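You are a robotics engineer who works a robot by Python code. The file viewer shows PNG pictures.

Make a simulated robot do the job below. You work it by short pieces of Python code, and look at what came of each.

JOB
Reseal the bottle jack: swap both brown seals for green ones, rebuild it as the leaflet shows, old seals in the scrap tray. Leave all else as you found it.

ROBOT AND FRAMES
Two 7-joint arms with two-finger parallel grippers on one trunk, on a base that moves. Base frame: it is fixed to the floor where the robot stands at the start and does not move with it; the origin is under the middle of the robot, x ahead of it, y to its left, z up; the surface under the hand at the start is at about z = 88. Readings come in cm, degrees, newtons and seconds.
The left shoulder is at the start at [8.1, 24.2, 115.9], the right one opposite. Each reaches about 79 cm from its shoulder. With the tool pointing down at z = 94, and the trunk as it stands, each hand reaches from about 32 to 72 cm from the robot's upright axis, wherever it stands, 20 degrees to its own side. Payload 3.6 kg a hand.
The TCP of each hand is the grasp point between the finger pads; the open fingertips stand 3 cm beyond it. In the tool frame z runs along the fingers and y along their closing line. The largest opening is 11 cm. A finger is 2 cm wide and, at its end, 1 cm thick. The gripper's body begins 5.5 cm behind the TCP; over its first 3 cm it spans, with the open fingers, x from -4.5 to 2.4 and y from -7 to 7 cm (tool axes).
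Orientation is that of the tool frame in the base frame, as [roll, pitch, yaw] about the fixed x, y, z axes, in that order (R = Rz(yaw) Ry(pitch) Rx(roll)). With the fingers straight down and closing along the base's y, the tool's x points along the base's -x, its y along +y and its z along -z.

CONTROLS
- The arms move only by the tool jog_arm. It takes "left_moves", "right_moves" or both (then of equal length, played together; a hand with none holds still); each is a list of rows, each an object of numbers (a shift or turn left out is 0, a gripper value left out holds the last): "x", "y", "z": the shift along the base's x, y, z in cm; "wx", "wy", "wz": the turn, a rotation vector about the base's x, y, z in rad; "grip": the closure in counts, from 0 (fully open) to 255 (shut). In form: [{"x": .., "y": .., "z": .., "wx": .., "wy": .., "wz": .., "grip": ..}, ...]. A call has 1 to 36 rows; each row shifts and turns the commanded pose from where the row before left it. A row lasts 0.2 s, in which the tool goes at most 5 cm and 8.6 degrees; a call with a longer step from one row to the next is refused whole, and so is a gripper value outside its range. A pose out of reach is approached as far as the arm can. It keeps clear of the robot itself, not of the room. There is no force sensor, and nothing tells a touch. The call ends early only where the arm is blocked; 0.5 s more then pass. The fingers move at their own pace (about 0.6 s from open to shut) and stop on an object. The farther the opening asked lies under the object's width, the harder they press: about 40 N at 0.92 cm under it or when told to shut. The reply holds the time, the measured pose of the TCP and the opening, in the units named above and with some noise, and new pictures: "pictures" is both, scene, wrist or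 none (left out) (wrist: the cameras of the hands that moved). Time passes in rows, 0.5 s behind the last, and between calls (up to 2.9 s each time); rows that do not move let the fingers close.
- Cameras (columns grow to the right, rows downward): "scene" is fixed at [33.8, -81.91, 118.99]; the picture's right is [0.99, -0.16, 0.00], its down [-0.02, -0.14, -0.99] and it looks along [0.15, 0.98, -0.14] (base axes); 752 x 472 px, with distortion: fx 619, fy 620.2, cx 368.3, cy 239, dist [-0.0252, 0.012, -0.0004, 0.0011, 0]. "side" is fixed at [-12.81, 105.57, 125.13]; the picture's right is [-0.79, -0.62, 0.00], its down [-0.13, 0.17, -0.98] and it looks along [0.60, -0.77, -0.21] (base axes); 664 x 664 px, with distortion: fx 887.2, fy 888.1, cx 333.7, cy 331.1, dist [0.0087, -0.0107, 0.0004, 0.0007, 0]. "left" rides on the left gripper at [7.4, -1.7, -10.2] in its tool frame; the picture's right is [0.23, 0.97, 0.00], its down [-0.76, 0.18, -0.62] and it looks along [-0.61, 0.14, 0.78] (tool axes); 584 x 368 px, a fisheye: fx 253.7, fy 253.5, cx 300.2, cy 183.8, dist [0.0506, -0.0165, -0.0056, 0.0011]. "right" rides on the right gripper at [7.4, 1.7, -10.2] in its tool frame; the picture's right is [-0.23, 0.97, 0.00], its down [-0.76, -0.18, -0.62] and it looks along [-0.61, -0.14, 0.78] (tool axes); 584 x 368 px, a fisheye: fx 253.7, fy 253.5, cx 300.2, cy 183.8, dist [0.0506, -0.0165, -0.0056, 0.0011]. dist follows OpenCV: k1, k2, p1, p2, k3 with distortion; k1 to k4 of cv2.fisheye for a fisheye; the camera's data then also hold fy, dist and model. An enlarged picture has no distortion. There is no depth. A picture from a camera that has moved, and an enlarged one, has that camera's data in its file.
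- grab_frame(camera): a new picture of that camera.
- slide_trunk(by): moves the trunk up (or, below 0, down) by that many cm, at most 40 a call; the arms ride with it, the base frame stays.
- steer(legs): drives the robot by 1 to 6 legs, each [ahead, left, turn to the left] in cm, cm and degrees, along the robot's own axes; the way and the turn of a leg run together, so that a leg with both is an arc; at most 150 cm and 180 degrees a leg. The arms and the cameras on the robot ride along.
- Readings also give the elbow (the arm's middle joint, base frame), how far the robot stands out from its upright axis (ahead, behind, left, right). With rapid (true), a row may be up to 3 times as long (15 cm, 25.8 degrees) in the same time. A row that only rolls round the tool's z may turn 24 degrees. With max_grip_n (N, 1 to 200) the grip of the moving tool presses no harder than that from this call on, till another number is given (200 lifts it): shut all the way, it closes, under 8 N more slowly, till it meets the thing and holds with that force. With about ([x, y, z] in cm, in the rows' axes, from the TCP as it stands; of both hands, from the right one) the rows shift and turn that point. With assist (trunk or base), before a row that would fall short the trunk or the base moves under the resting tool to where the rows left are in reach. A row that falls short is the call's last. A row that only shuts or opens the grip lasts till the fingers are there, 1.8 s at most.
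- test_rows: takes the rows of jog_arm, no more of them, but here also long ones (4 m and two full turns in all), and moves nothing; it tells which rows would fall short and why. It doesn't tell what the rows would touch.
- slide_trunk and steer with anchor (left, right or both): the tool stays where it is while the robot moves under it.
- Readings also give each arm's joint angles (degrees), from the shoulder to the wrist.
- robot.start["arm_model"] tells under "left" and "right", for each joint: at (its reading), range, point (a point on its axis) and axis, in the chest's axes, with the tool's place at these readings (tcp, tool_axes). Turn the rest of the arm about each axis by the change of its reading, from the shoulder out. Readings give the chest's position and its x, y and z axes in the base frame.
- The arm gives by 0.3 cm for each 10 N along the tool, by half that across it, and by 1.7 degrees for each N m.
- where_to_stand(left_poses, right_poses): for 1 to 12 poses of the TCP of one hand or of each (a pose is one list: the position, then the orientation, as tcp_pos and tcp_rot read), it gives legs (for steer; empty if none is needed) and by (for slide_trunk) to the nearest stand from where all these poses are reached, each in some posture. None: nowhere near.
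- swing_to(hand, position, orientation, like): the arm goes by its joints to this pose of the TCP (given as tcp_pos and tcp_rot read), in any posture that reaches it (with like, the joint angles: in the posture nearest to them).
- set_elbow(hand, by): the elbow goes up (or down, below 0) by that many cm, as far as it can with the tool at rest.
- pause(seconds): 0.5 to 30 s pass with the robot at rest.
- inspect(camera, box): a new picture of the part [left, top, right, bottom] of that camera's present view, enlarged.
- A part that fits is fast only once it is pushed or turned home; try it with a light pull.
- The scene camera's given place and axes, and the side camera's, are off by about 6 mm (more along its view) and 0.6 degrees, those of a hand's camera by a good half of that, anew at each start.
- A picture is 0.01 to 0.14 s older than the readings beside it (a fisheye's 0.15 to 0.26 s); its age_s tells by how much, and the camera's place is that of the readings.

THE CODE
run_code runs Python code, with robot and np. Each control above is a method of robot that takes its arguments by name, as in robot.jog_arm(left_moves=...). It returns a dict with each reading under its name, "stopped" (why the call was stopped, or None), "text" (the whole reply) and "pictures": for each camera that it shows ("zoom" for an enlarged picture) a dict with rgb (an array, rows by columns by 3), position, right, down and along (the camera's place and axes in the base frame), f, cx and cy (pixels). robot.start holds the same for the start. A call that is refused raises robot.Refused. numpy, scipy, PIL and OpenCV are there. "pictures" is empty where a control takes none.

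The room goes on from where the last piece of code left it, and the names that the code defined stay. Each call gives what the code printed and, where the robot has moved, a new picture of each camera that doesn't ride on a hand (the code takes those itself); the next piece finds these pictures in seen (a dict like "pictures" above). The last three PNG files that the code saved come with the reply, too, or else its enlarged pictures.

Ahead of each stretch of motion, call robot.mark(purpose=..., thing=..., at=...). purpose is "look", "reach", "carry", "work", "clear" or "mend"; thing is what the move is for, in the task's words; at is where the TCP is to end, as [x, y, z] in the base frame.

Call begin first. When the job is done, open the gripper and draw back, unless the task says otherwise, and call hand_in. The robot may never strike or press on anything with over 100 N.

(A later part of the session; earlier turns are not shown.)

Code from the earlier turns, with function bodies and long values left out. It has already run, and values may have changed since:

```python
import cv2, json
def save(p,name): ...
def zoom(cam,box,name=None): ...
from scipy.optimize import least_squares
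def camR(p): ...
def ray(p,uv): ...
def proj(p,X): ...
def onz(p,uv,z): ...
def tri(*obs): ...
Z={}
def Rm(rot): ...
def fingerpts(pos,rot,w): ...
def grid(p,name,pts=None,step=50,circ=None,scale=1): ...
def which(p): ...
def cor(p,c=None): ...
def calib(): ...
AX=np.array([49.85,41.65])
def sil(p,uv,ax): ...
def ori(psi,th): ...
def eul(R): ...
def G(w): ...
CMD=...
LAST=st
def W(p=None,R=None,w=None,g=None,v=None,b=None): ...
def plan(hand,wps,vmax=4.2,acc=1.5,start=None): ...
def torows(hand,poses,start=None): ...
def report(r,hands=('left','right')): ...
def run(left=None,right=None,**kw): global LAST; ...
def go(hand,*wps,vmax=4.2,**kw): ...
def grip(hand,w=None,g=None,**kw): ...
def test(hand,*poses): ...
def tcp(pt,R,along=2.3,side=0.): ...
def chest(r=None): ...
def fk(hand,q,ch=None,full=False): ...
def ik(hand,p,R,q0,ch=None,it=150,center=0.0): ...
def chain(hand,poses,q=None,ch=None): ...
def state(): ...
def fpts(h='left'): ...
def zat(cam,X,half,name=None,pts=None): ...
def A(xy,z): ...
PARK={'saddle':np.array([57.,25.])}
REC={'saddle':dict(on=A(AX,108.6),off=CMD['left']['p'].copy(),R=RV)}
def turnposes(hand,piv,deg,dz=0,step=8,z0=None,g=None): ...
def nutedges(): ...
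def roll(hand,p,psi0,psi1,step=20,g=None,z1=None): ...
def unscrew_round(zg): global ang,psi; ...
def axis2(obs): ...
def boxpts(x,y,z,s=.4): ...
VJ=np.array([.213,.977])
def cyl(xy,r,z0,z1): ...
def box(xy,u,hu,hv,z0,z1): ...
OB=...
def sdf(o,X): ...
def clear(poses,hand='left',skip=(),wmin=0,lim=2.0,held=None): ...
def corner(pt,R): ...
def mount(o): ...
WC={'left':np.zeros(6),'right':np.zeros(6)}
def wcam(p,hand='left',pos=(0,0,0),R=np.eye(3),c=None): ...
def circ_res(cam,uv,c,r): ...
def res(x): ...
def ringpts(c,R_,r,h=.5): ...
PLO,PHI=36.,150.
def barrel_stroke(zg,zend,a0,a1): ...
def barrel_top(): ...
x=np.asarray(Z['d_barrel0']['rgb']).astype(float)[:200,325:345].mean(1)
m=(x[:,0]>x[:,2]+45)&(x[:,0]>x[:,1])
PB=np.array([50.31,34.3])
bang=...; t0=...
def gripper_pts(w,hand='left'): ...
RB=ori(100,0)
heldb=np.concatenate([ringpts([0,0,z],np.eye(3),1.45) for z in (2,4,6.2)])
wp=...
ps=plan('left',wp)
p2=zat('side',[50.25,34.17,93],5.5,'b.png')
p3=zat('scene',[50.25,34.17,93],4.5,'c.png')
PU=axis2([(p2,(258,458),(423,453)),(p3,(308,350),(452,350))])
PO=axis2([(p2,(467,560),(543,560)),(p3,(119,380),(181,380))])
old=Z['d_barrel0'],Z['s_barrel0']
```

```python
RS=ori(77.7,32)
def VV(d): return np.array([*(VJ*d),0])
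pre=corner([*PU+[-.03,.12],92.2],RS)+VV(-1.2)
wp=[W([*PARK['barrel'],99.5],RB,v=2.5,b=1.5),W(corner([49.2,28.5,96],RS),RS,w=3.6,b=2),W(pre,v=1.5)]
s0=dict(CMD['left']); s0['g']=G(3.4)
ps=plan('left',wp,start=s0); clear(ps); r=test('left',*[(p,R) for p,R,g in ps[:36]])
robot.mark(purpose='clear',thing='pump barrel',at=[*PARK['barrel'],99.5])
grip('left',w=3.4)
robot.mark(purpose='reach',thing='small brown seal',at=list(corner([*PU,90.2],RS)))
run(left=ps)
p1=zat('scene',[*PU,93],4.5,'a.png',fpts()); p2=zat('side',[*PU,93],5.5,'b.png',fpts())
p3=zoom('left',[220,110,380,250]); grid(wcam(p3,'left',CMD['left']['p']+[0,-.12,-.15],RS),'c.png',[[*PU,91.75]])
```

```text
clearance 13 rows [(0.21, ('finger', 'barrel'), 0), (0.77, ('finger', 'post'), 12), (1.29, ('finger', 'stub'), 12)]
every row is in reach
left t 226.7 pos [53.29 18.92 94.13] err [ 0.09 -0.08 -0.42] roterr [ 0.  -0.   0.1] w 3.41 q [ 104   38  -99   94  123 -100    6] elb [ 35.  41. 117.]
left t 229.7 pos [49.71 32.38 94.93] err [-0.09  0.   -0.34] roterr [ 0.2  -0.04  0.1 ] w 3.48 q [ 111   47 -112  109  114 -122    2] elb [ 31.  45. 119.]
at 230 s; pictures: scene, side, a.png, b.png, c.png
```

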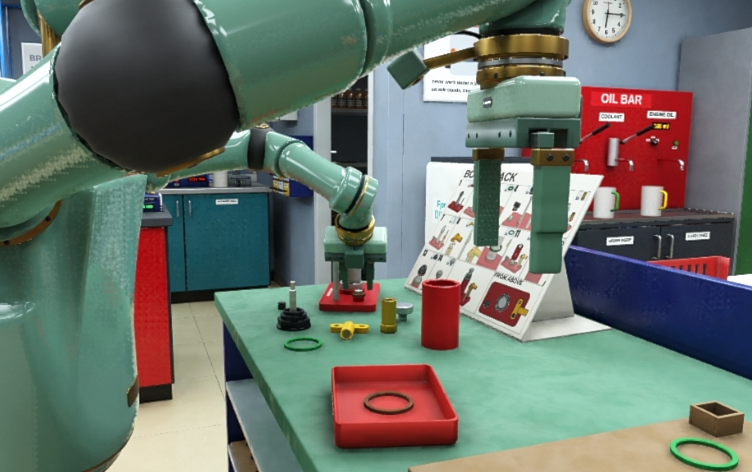

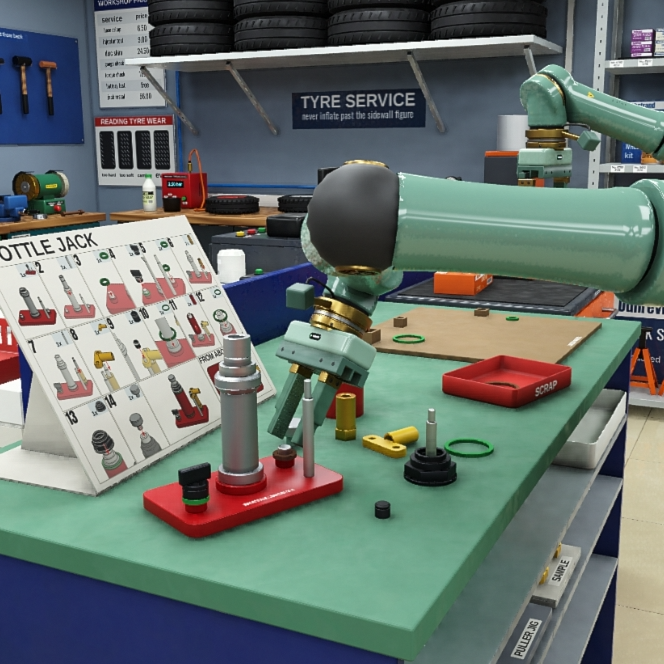

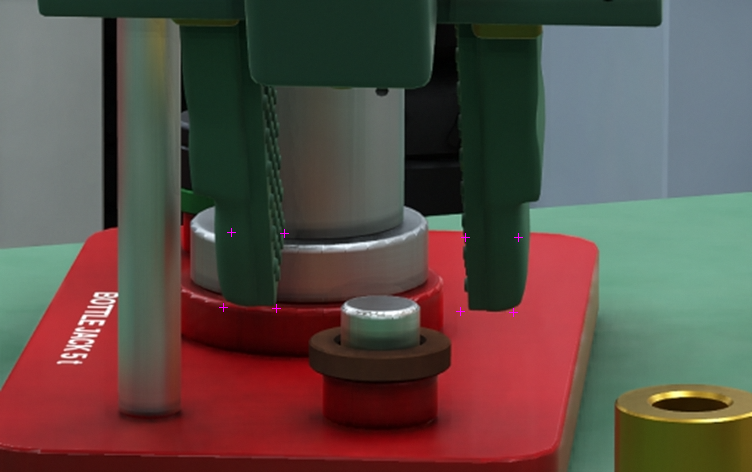

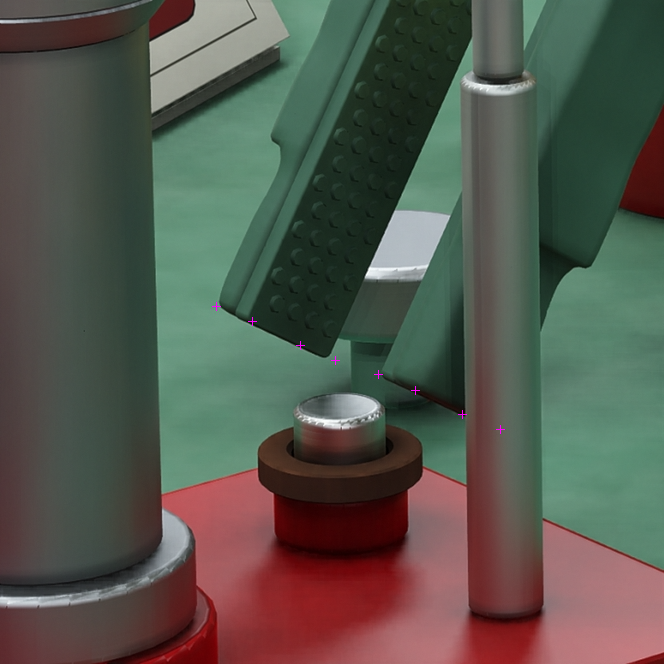

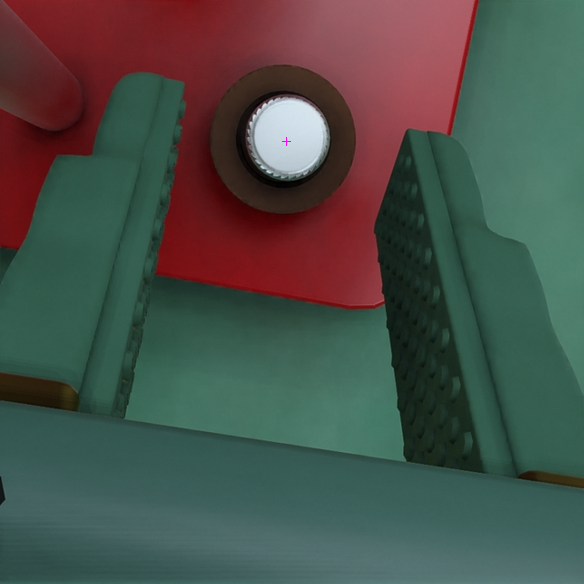

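```python
CMD['left']['p']=CMD['left']['p']+np.array([-.04,-.08,-.3])
q=corner([*PU,90.22],RS)+VV(-.3)
go('left',W(q,v=1.0))
p0=zoom('left',[220,110,380,250],'c.png')
grip('left',g=255)
REC['smallseal']=dict(on=q.copy(),R=RS,ref=zoom('left',[220,110,380,250]))
robot.mark(purpose='work',thing='small brown seal',at=list(q+[0,0,1.8]))
go('left',W(q+[0,0,1.9],v=.6))
p2=zat('side',[*PU,93],5.5,'a.png'); p3=zoom('left',[220,110,380,250],'b.png'); REC['smallseal']['ref2']=p3
```

```text
left t 230.6 pos [49.93 33.08 93.33] err [-0.09 -0.06  0.04] roterr [ 0.2  -0.04  0.1 ] w 3.48 q [ 108   48 -112  108  110 -120    0] elb [ 31.  45. 118.]
left t 231.3 pos [49.94 33.08 93.36] err [-0.08 -0.06  0.07] roterr [ 0.2  -0.04  0.  ] w 2.55 q [ 108   48 -112  108  110 -120    0] elb [ 31.  45. 118.]
left t 232.4 pos [50.02 33.21 95.18] err [-0.    0.07 -0.01] roterr [ 0.2  -0.04  0.1 ] w 2.55 q [ 110   48 -112  108  113 -122    0] elb [ 31.  46. 119.]
at 232 s; pictures: scene, side, c.png, a.png, b.png
```

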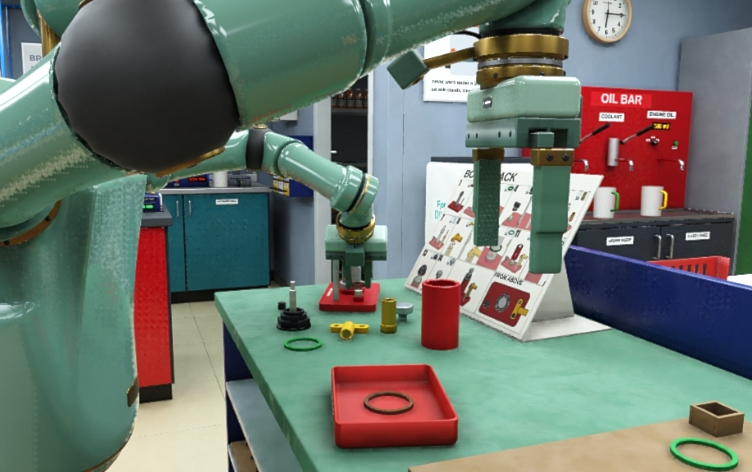

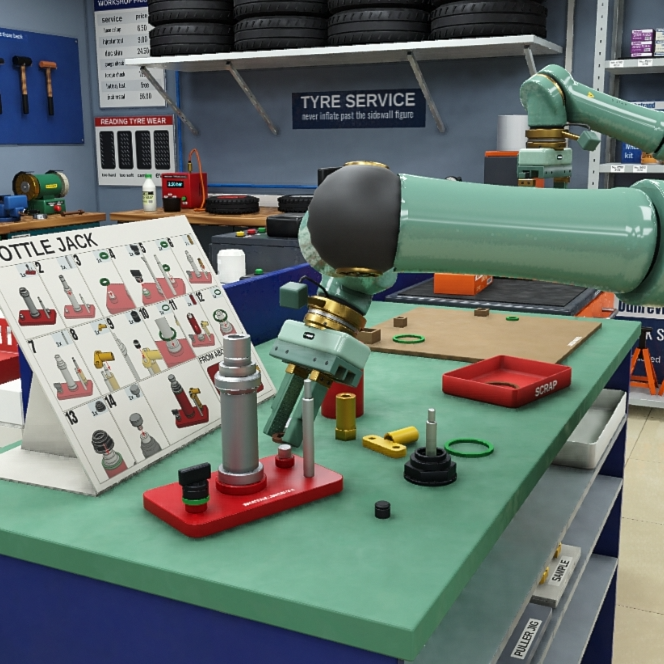

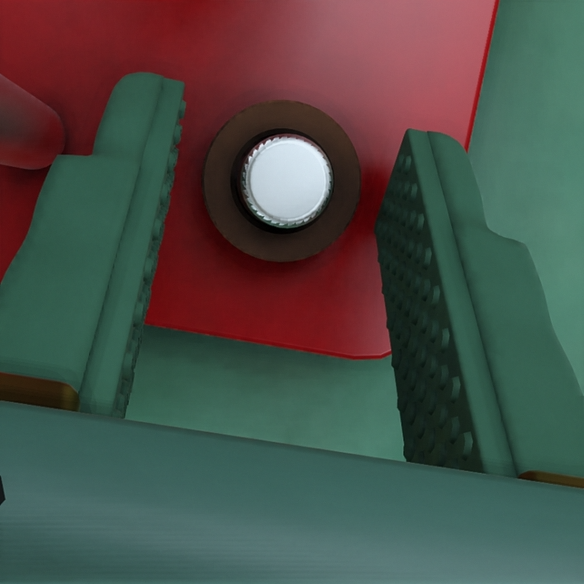

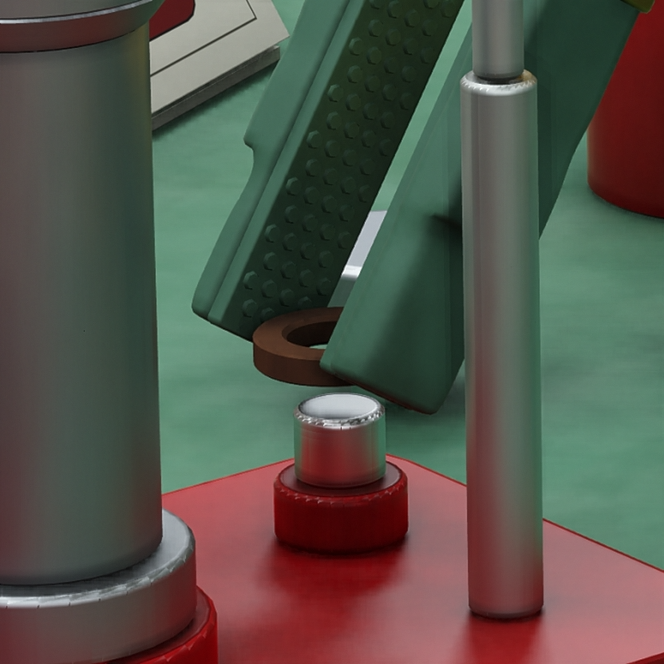

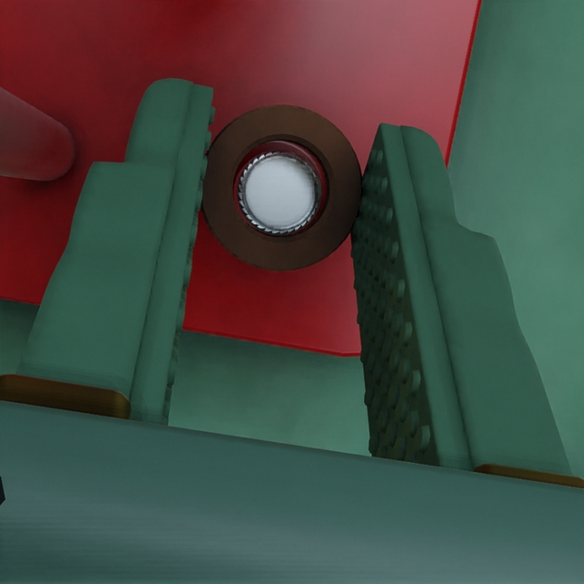

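```python
SG=np.array([69.5,-58.75]); LG=np.array([76.0,-29.96])
OB['board']=[box([68,-44],[.977,.215],19,21,88,88.8),box([81.5,-24.4],[.977,.215],2,2,88,91),box([76.5,-58.4],[.977,.215],1.3,1.3,88,90.5),box([83.5,-39],[.977,.215],1.5,1.5,88,91)]
RG=ori(-29,45)
RT2=ori(20,25)
helds=ringpts(np.array([-1,0,3])+RS.T@(np.array([0,0,.55])+VV(.3)),RS.T,1.36)
wl=[W(corner([49.3,30,97],RS),RS,v=2.5,b=2),W(corner([48,10,99],ori(55,28)),ori(55,28),b=5),W(corner([47,-17.8,95],RT2),RT2,b=3),W(corner([47,-17.8,88.75],RT2),v=1.5)]
pl=plan('left',wl); clear(pl,wmin=2.6,held=helds,skip=('stub',)); test('left',*[(p,R) for p,R,g in pl[:36]])
wr=[W([56,-42,111],ori(255,5),w=7,b=6),W(corner([66,-56.8,98],ori(320,35)),ori(320,35),w=4.5,b=4),W(corner([*SG-[1.3,-.7],91.8],RG),RG,v=2.5)]
pr=plan('right',wr); clear(pr,'right'); test('right',*[(p,R) for p,R,g in pr[:36]]); test('right',*[(p,R) for p,R,g in pr[2:36:3]],(corner([*SG,88.9],RG),RG))
chain('right',[(p,R) for p,R,g in pr[::4]]+[(corner([*SG,88.9],RG),RG)])
```

```text
clearance 20 rows [(0.45, ('finger', 'tray'), 19), (0.55, ('held', 'tray'), 19), (0.75, ('finger', 'table'), 19), (0.85, ('held', 'table'), 19), (1.14, ('finger', 'post'), 0)]
left hand would fall short: row 16, 17, 19 (row 16: joint 2 at its end (1 is at the shoulder); short by 1.1 cm and 1.0 degrees; no clear posture reaches the last pose from here; it does with the base -7.1 cm ahead and -7.1 to the left; it does with the tool turned by [-5.0, -13.0, -4.0] degrees about the base axes; with assist the robot looks for a place from which the rows are in reach)
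clearance 24 rows []
every row is in reach
every row is in reach
[ 52.7 -35.7 113.4] [ 125   53  -96   82 -126  134  159] err 0.0 0.0 margin 13 [ 28. -47. 124.]
[ 54.  -38.1 112.5] [ 131   51 -109   77 -119  127  130] err 0.0 0.0 margin 37 [ 27. -47. 126.]
[ 55.4 -40.8 111.5] [ 130   49 -113   71 -119  124   94] err 0.0 0.0 margin 34 [ 28. -46. 126.]
[ 58.3 -45.5 108.6] [ 126   49 -113   67 -124  115   65] err 0.0 0.0 margin 34 [ 29. -46. 124.]
[ 62.4 -51.8 104.2] [ 118   53 -111   65 -129   92   46] err 0.0 0.0 margin 35 [ 28. -47. 121.]
[ 65.8 -56.5  99.1] [ 107   56 -106   61 -128   65   34] err 0.0 0.0 margin 36 [ 28. -49. 117.]
[ 68.3 -58.1  91.7] [  94   53 -102   51 -125   43   35] err 0.0 0.0 margin 39 [ 29. -47. 113.]
at 232 s; pictures: scene, side
```

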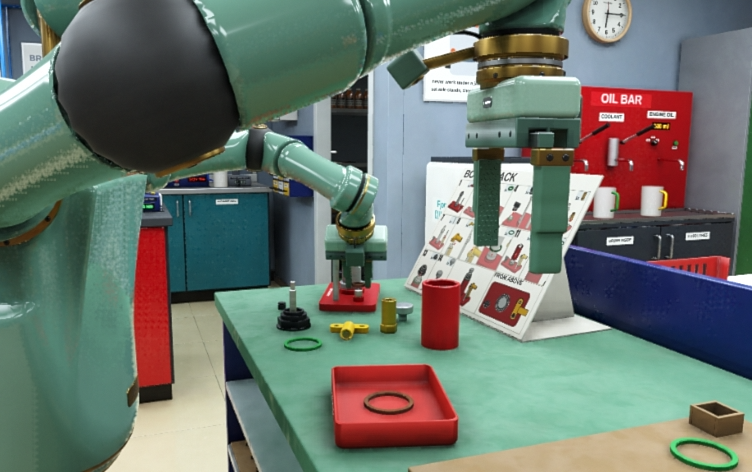

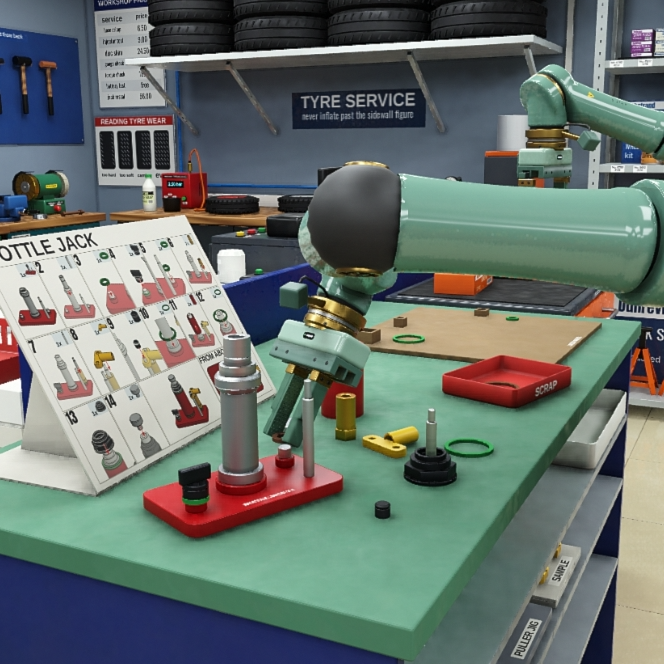

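```python
RT2=ori(-15,32)
wl=[W(corner([49.3,30,97],RS),RS,v=2.5,b=2),W(corner([48.5,8,99.5],ori(30,30)),ori(30,30),b=5),W(corner([47.5,-17.6,95],RT2),RT2,b=3),W(corner([47.5,-17.6,88.7],RT2),v=1.5)]
pl=plan('left',wl); clear(pl,wmin=2.6,held=helds,skip=('stub',)); r=test('left',*[(p,R) for p,R,g in pl[:36]])
if 'every row' in r['text']:
    robot.mark(purpose='carry',thing='small brown seal (right hand reaches for the small green seal)',at=list(wl[-1]['p']))
    run(left=pl,right=pr)
    p1=zoom('left',[190,60,410,260],'a.png'); p2=zoom('right',[190,60,410,260]); 
    grid(wcam(p2,'right',LAST['right_tcp_pos'],Rm(LAST['right_tcp_rot'])),'b.png',fpts('right')+[[*SG,89.3]])
```

```text
clearance 21 rows [(0.4, ('finger', 'tray'), 20), (0.7, ('finger', 'table'), 20), (0.7, ('held', 'tray'), 20), (1.0, ('held', 'table'), 20), (1.14, ('finger', 'post'), 0)]
every row is in reach
left t 238.2 pos [ 46.76 -17.57  91.74] err [-0.02 -0.16 -0.03] roterr [0.  0.  0.2] w 2.55 q [  85  -14  -91   82   76 -103  -66] elb [ 37.  14. 109.]
right t 238.2 pos [ 66.89 -57.42  94.49] err [-0.07 -0.06 -0.14] roterr [-0.23  0.01  0.09] w 4.47 q [  94   59  -97   61 -133   50   36] elb [ 27. -49. 114.]
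at 238 s; pictures: scene, side, a.png, b.png
```

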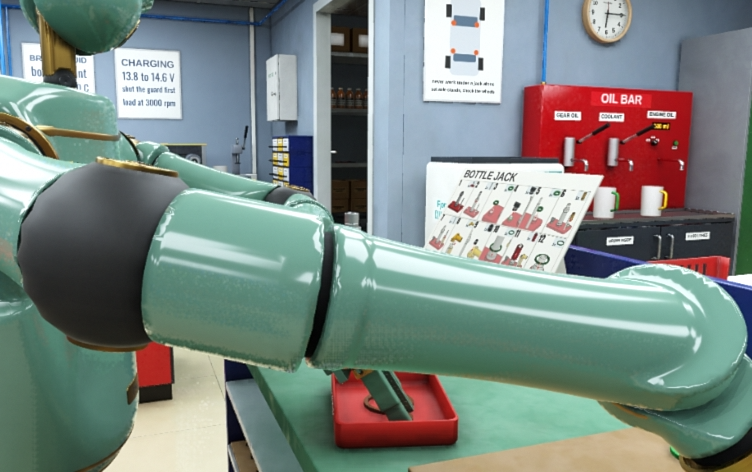

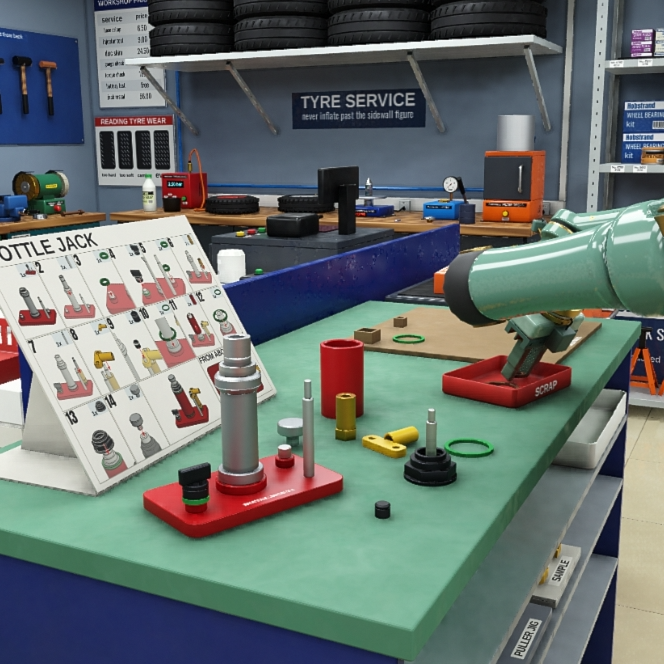

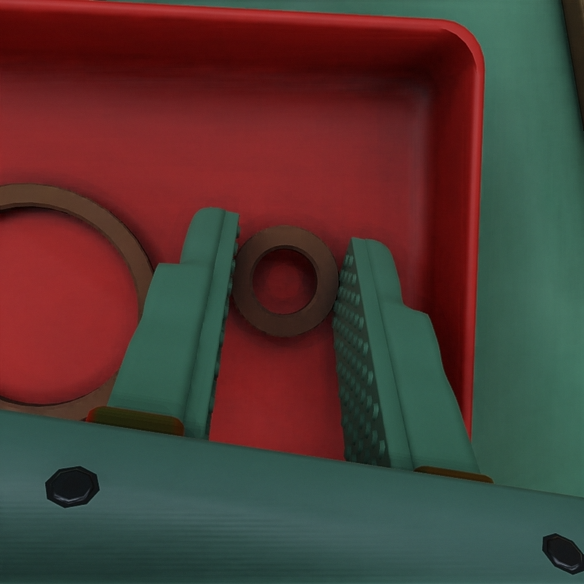

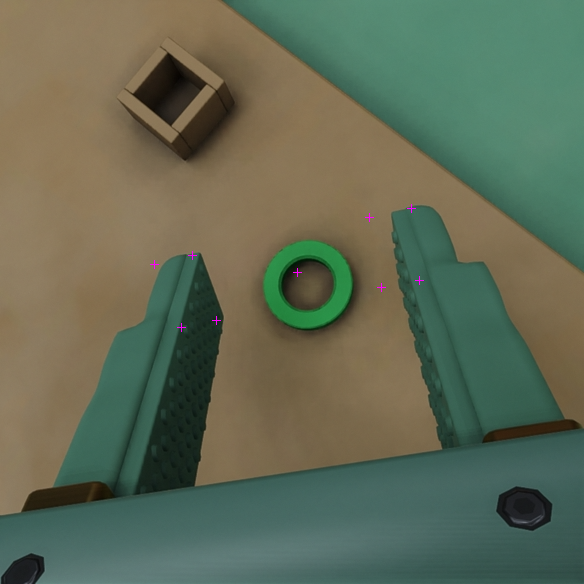

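```python
wR=LAST['right_grip_width']
cand=[np.array([x,y*(wR/2+.1),3]) for x in (1,-1) for y in (1,-1)]
for X in cand: print(X,proj(wcam(p2,'right'),X)[0])
tfr=[(p2,(199,253),np.array([1,-(wR/2+.1),3])),(p2,(224,318),np.array([-1,-(wR/2+.1),3])),(p2,(391,213),np.array([1,wR/2+.1,3]))]
def res(c):
    r=list(c[:3]/.35)+list(c[3:]/np.radians(.4))
    for p,uv,X in tfr: r+=list((proj(wcam(p,'right',c=c),X)[0]-uv)/2.5)
    return np.array(r)
s=least_squares(res,np.zeros(6)); WC['right']=s.x; print(s.fun.round(1),s.x[:3],np.degrees(s.x[3:]))
def fitring(cam,img_mask,z):
    cs,_=cv2.findContours(img_mask.astype(np.uint8),cv2.RETR_EXTERNAL,cv2.CHAIN_APPROX_NONE); c=max(cs,key=cv2.contourArea)[:,0,:]
    X=np.array([onz(cam,uv,z)[:2] for uv in c[::2]])
    s=least_squares(lambda x:np.linalg.norm(X-x[:2],axis=1)-x[2],[*X.mean(0),1.5],loss='soft_l1',f_scale=.02); return s.x,np.median(np.abs(s.fun))
def green(p):
    x=np.asarray(p['rgb']).astype(float); return (x[...,1]>1.9*x[...,0])&(x[...,1]>1.55*x[...,2])&(x[...,1]>50)
pR=(np.array(LAST['right_tcp_pos'])+CMD['right']['p'])/2
cam=wcam(p2,'right',pR,CMD['right']['R'])
m=green(p2); m[:,:240]=0; m[:,380:]=0
for z in (89.0,89.25): print(fitring(cam,m,z))
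```

```text
[1.   2.33 3.  ] [373.8  216.96]
[ 1.   -2.33  3.  ] [188.42 256.79]
[-1.    2.33  3.  ] [384.9 286.9]
[-1.   -2.33  3.  ] [213.21 320.79]
[-0.3 -1.   0.6  0.3 -0.  -0.   0.4  0.   0.1  0.2 -0.6 -0.2] [-0.12 -0.34  0.19] [ 0.12 -0.02 -0.02]
(array([ 69.3 , -58.41,   1.38]), np.float64(0.008508801517714604))
(array([ 69.23, -58.4 ,   1.36]), np.float64(0.008396947586090553))
at 238 s; pictures: none, as the robot has not moved
```

```python
SG=np.array([69.25,-58.38])
robot.mark(purpose='clear',thing='small brown seal',at=[45,29,106])
grip('left',w=3.6)
RW=ori(77.7,25)
wl=[W(corner([47.5,-17,96],RT2),RT2,v=3,b=3),W([47,10,105],ori(40,28),w=4.0,b=6),W([46,27,107],RW)]
pl=plan('left',wl); clear(pl); test('left',*[(p,R) for p,R,g in pl[:36]])
pr=plan('right',[W(corner([*SG+[.03,.03],89.15],RG),v=1,w=4)])
robot.mark(purpose='reach',thing='small green seal',at=list(pr[-1][0]))
run(left=pl,right=pr)
p1=zat('side',[*SG,90],7,'a.png',fpts('right')); p2=zoom('right',[220,110,380,250],'b.png')
```

```text
left t 238.9 pos [ 46.75 -17.54  91.74] err [-0.03 -0.13 -0.03] roterr [0.  0.  0.2] w 3.58 q [  85  -13  -91   82   76 -103  -66] elb [ 37.  14. 109.]
clearance 17 rows [(1.37, ('finger', 'tray'), 0), (1.67, ('finger', 'table'), 0)]
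every row is in reach
left t 242.8 pos [ 45.89  27.02 107.13] err [-0.11  0.02  0.13] roterr [-0.17 -0.33  0.03] w 3.98 q [ 130   44 -111  115  140 -128    8] elb [ 29.  44. 127.]
right t 242.8 pos [ 68.07 -57.72  92.06] err [ 0.03 -0.06  0.08] roterr [-0.08  0.16  0.06] w 3.98 q [  91   55  -96   54 -131   46   34] elb [ 28. -48. 112.]
at 243 s; pictures: scene, side, a.png, b.png
```

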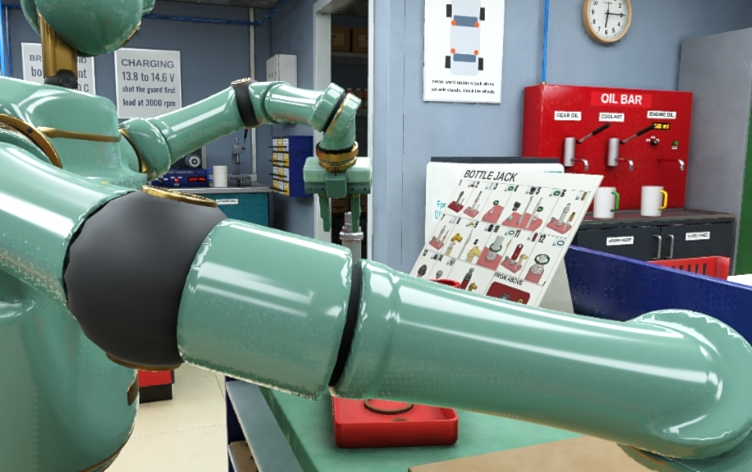

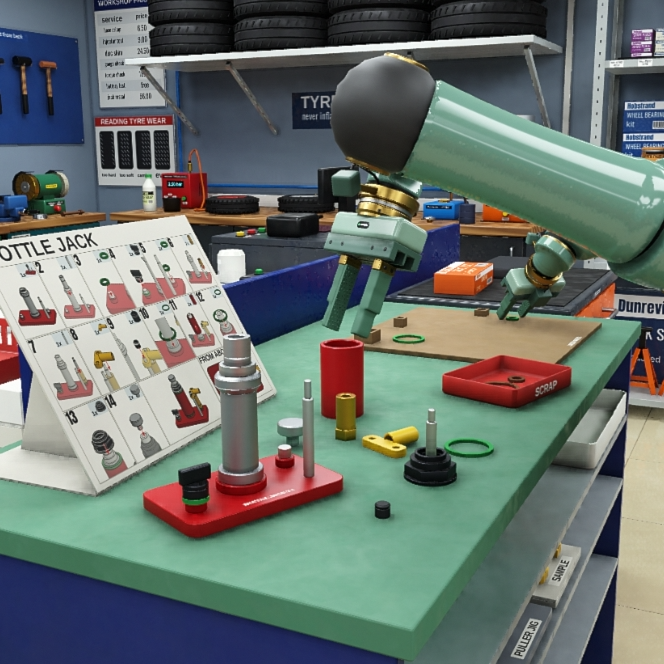

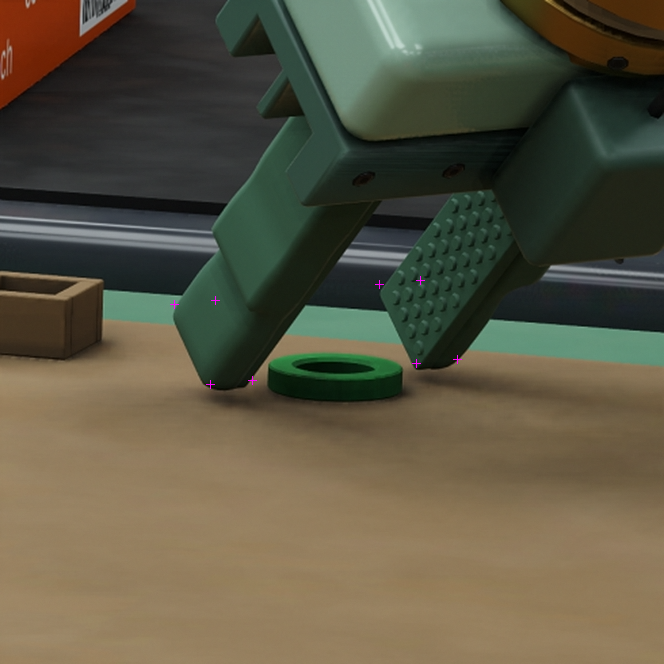

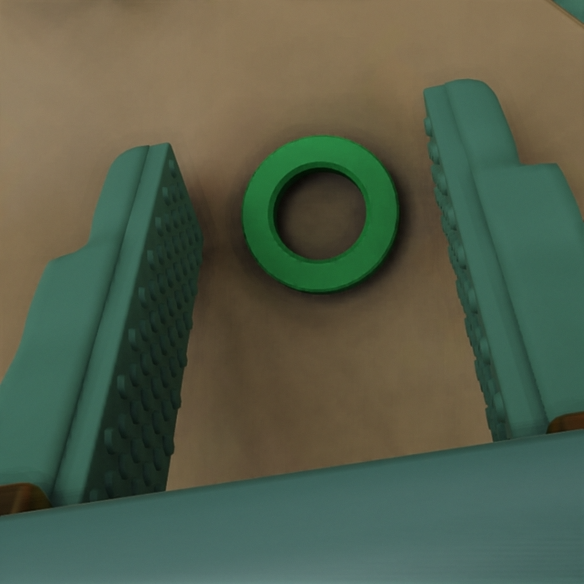

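```python
q=CMD['right']['p']+[0,0,-.2]
run(right=[(q,RG,G(3.3)),(q,RG,G(3.3)),(q,RG,255)],max_grip_n=25)
robot.mark(purpose='carry',thing='small green seal',at=[49,9.5,92])
go('right',W(q+[0,0,2.5],v=1.5))
p1=zat('side',[*SG,91],7,'a.png'); p2=zoom('right',[220,110,380,250],'b.png')
```

```text
right t 244.4 pos [ 68.   -57.61  91.79] err [-0.04  0.05  0.01] roterr [-0.11 -0.05  0.03] w 2.56 q [  90   54  -95   54 -131   46   35] elb [ 28. -48. 112.]
right t 245.4 pos [ 67.98 -57.78  94.36] err [-0.06 -0.12  0.08] roterr [-0.11 -0.05  0.13] w 2.56 q [  93   56  -95   56 -131   49   33] elb [ 27. -48. 114.]
at 245 s; pictures: scene, side, a.png, b.png
```

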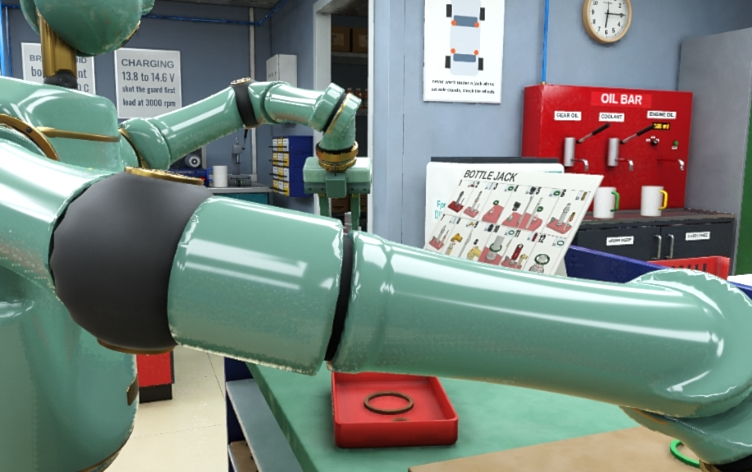

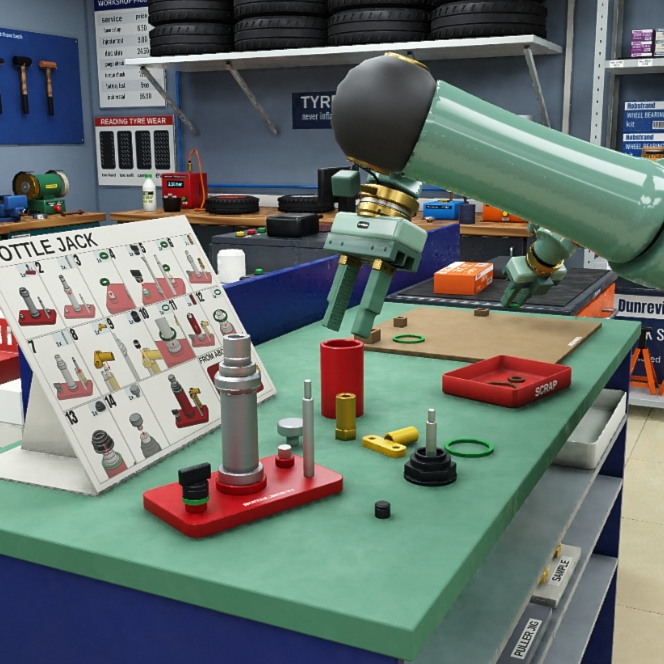

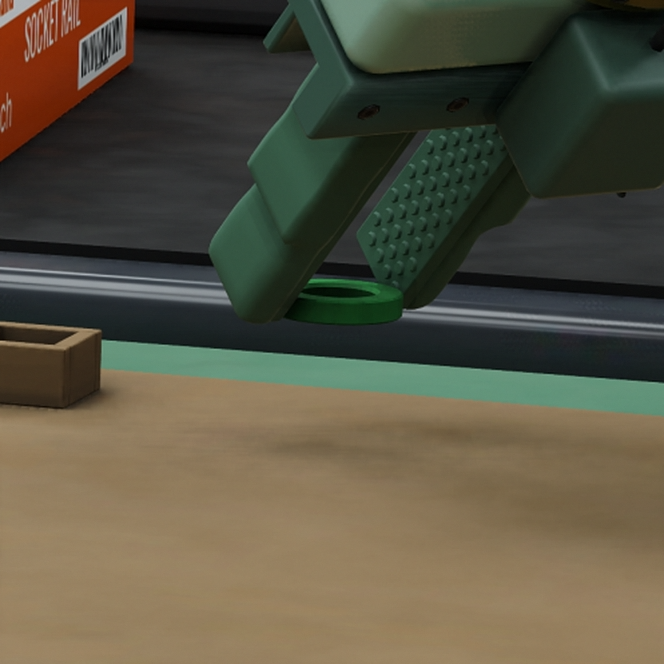

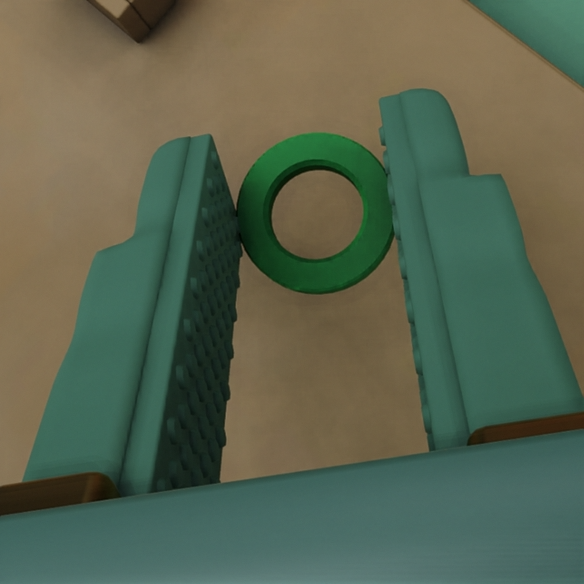

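```python
PARK['small']=np.array([49.,9.5]); RH=ori(35,45)
wr=[W(corner([68,-55,96],RG),RG,b=3),W(corner([55,-14,99],ori(10,45)),ori(10,45),b=8),W(corner([49.3,8.5,94],RH),RH,b=3),W(corner([*PARK['small'],89.3],RH),b=.5),W(corner([*PARK['small'],88.3],RH),v=.6)]
pr=plan('right',wr); clear(pr,'right',wmin=2.6); r=test('right',*[(p,R) for p,R,g in pr[:36]])
if 'every row' in r['text']:
    run(right=pr)
    p1=zat('side',[*PARK['small'],89],5,'a.png'); p2=zoom('right',[220,110,380,250],'b.png')
```

```text
clearance 23 rows [(0.3, ('finger', 'table'), 22)]
every row is in reach
right t 250.4 pos [47.69  8.55 91.16] err [-0.15 -0.14  0.03] roterr [ 0.06  0.16 -0.26] w 2.56 q [ 104    7 -114  109 -164   68   74] elb [ 39. -25. 116.]
at 250 s; pictures: scene, side, a.png, b.png
```

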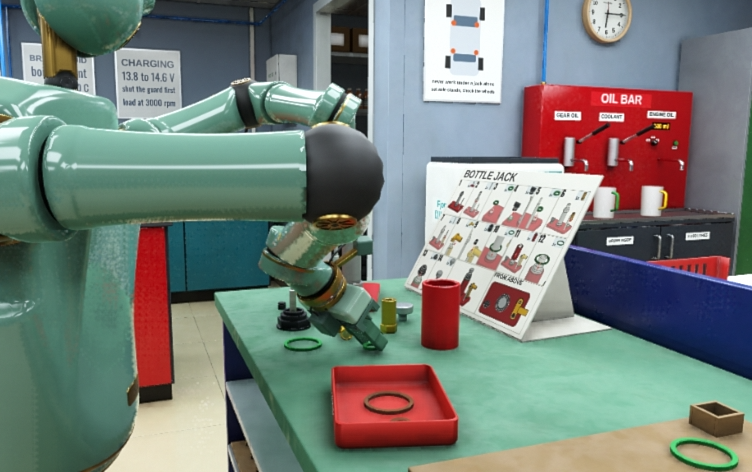

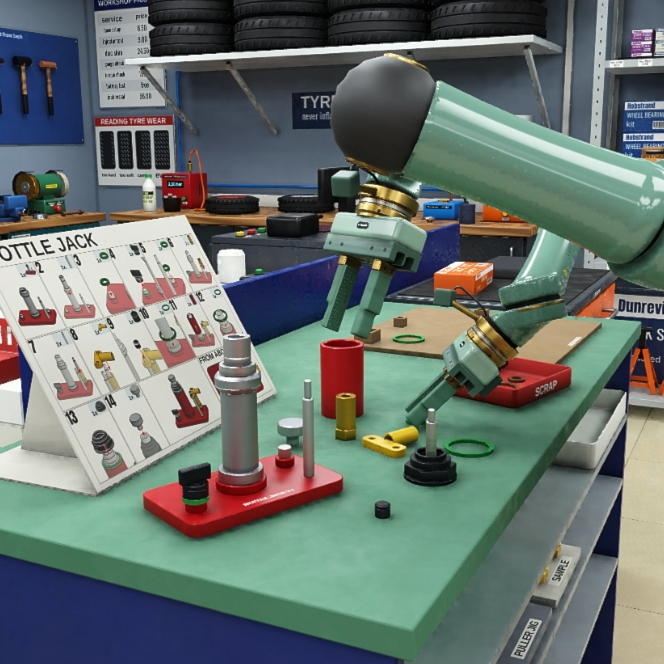

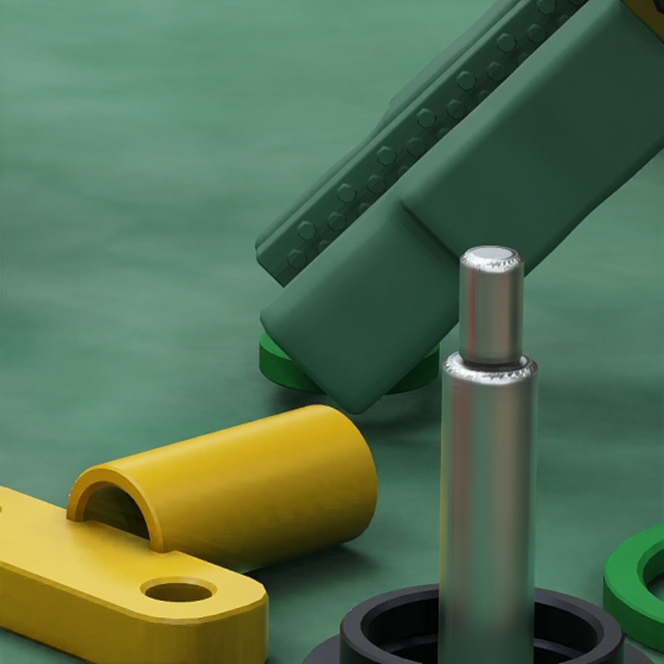

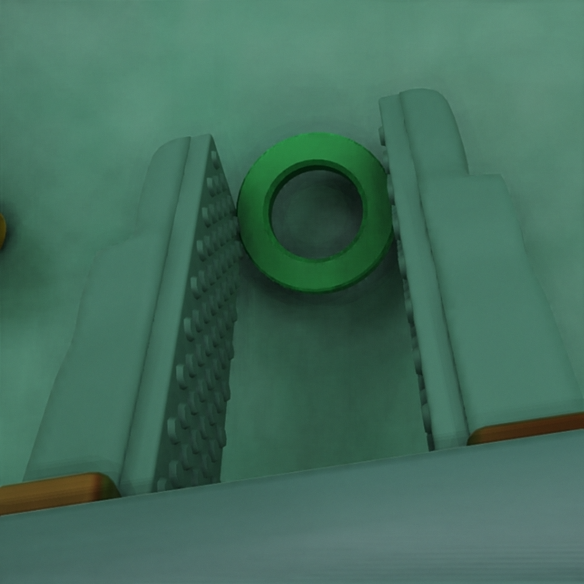

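```python
go('right',W(corner([*PARK['small'],88.05],RH),v=.3))
robot.mark(purpose='clear',thing='small green seal',at=[48,7,97])
grip('right',w=3.8)
RG2=ori(-5,45)
wr=[W(corner([48.6,9,94],RH),RH,v=3,b=3),W(corner([58,-14,98],ori(12,45)),ori(12,45),w=7.6,b=8),W(corner([*LG-[3,0],95],RG2),RG2,b=2),W(corner([*LG-[1,0],91.5],RG2),v=2)]
pr=plan('right',wr); clear(pr,'right'); r1=test('right',*[(p,R) for p,R,g in pr[:36]])
sm=np.array([48.88,9.4])
wl=[W(corner([47.8,13,98],RS),RS,b=3),W(corner([*sm,90.5],RS)+VV(-.3),v=2)]
c=CMD['left']; pl=[(c['p'],c['R'],c['g'])]*7+plan('left',wl); clear(pl); r2=test('left',*[(p,R) for p,R,g in pl[:36]])
print([round(float(np.linalg.norm((a[0]-a[1][:,2]*12)-(b[0]-b[1][:,2]*5)))) for a,b in zip(pl,pr)])
if 'every row' in r1['text'] and 'every row' in r2['text']:
    robot.mark(purpose='reach',thing='small green seal (left) and large green seal (right)',at=list(pl[-1][0]))
    run(left=pl,right=pr)
    p1=zoom('left',[220,110,380,250],'a.png'); p2=zoom('right',[190,60,410,260],'b.png')
```

```text
right t 251.0 pos [47.7   8.69 90.91] err [-0.14  0.    0.03] roterr [ 0.06  0.16 -0.26] w 2.56 q [ 104    6 -116  109 -164   67   76] elb [ 40. -25. 117.]
right t 251.5 pos [47.71  8.66 90.95] err [-0.13 -0.03  0.07] roterr [ 0.12  0.2  -0.29] w 3.78 q [ 104    6 -116  109 -164   67   76] elb [ 40. -25. 117.]
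clearance 17 rows [(1.09, ('finger', 'table'), 0)]
every row is in reach
clearance 18 rows []
left hand would fall short: row 16, 17, 18 (row 16: the arm would meet the other arm; short by 0.7 cm and 0.0 degrees; the last pose is in reach with the trunk moved by -10.0 cm; with assist the robot looks for a place from which the rows are in reach)
[27, 25, 24, 26, 28, 31, 34, 37, 38, 37, 37, 37, 39, 41, 41, 41, 40]
at 252 s; pictures: scene, side
```

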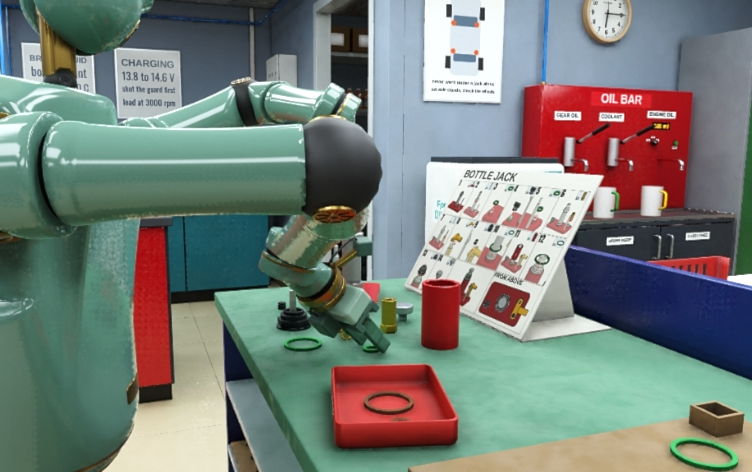

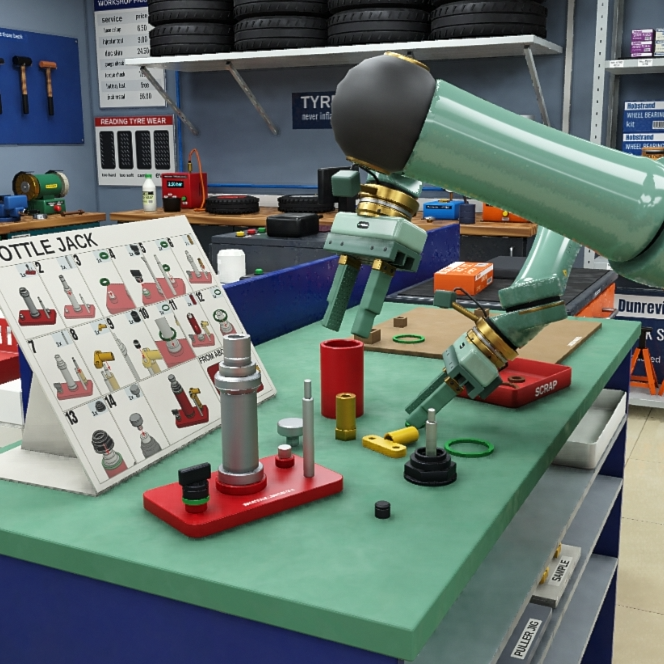

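```python
def test2(pl,pr):
    N=max(len(pl),len(pr)); a=list(pl)+[pl[-1]]*(N-len(pl)); b=list(pr)+[pr[-1]]*(N-len(pr))
    r=robot.test_rows(left_moves=torows('left',a[:36]),right_moves=torows('right',b[:36])); print(r['text']); return r
r=test2(pl,pr)
if 'short' not in r['text']:
    robot.mark(purpose='reach',thing='small green seal (left) and large green seal (right)',at=list(pl[-1][0]))
    run(left=pl,right=pr)
    p1=zoom('left',[220,110,380,250],'a.png'); p2=zoom('right',[190,60,410,260],'b.png')
```

```text
every row is in reach
left t 255.6 pos [48.65  8.4  93.68] err [-0.01  0.02  0.11] roterr [-0.12 -0.06  0.25] w 3.98 q [ 112    5 -115   90  131 -118   20] elb [ 39.  24. 121.]
right t 255.6 pos [ 73.68 -29.86  94.45] err [ 0.09 -0.02  0.12] roterr [-0.22 -0.08  0.09] w 7.54 q [ 105   35 -116   69 -130   45   49] elb [ 35. -40. 117.]
at 256 s; pictures: scene, side, a.png, b.png
```

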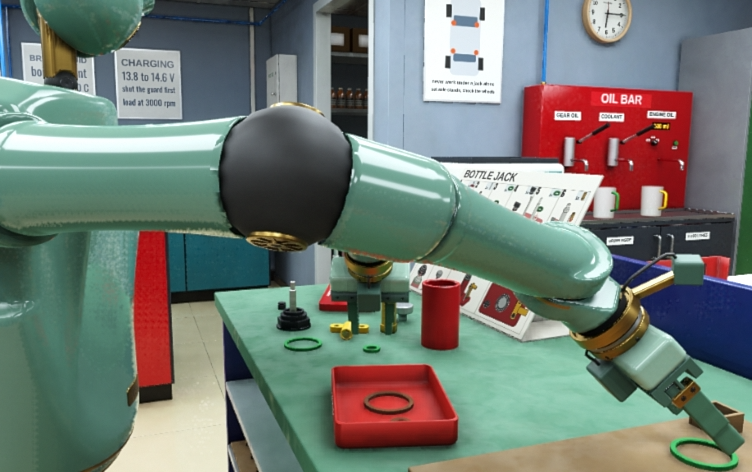

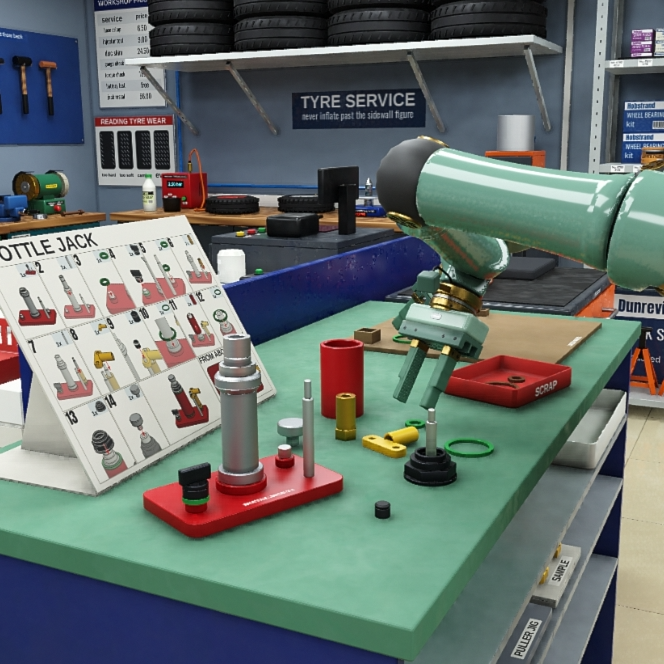

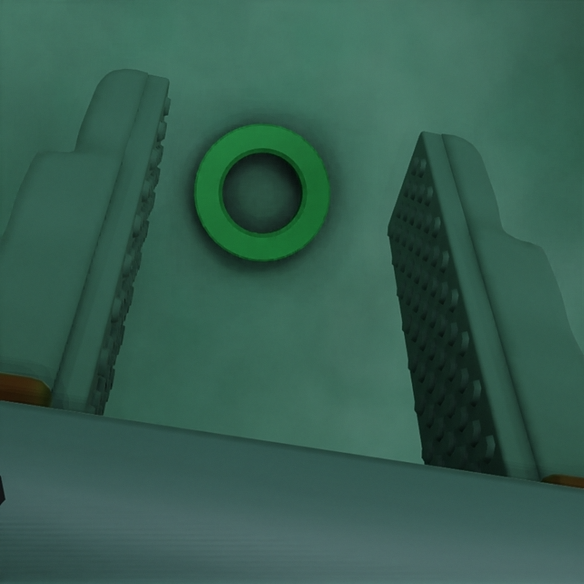

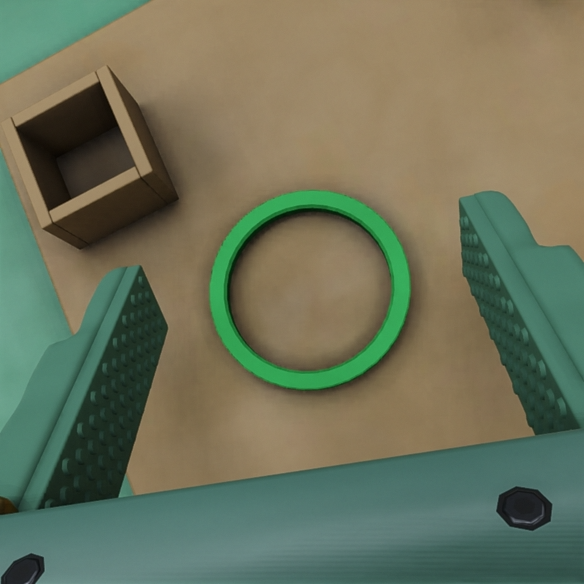

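```python
def best(h): return (np.array(LAST[h+'_tcp_pos'])+CMD[h]['p'])/2
camL=wcam(p1,'left',best('left'),CMD['left']['R']); camR_=wcam(p2,'right',best('right'),CMD['right']['R'])
def green2(p,k=1.9):
    x=np.asarray(p['rgb']).astype(float); return (x[...,1]>k*x[...,0])&(x[...,1]>1.6*x[...,2])&(x[...,1]>60)
fs=fitring(camL,green2(p1,2.0),88.35); fl_=fitring(camR_,green2(p2),89.25); print(fs,fl_)
sm=fs[0][:2]; LG=fl_[0][:2]
dl=CMD['left']['p']-best('left'); dr=CMD['right']['p']-best('right'); print(dl,dr)
ql=corner([*sm,88.2],RS)+VV(-.15)+dl; qr=corner([*LG,89.1],RG2)+dr
run(left=plan('left',[W(ql,v=1,w=3.6)]),right=plan('right',[W(qr,v=1,w=7.2)]))
p1=zat('scene',[*sm,89.5],3.5,'a.png'); p2=zat('scene',[*LG,90],4.5,'b.png'); p3=zoom('left',[220,110,380,250],'c.png')
```

```text
(array([48.8 ,  9.41,  1.35]), np.float64(0.004957708651376458)) (array([ 75.99, -29.8 ,   3.04]), np.float64(0.007158252390041309))
[ 0.   -0.01 -0.05] [-0.04  0.01 -0.06]
left t 256.8 pos [48.49  8.61 91.14] err [-0.12  0.08 -0.08] roterr [-0.12 -0.06  0.15] w 3.6 q [ 108    5 -116   90  127 -117   20] elb [ 39.  25. 119.]
right t 256.8 pos [ 74.4  -29.65  91.93] err [-0.13  0.02  0.06] roterr [-0.06  0.11  0.23] w 7.27 q [ 102   33 -115   64 -130   42   49] elb [ 36. -39. 115.]
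at 257 s; pictures: scene, side, a.png, b.png, c.png
```

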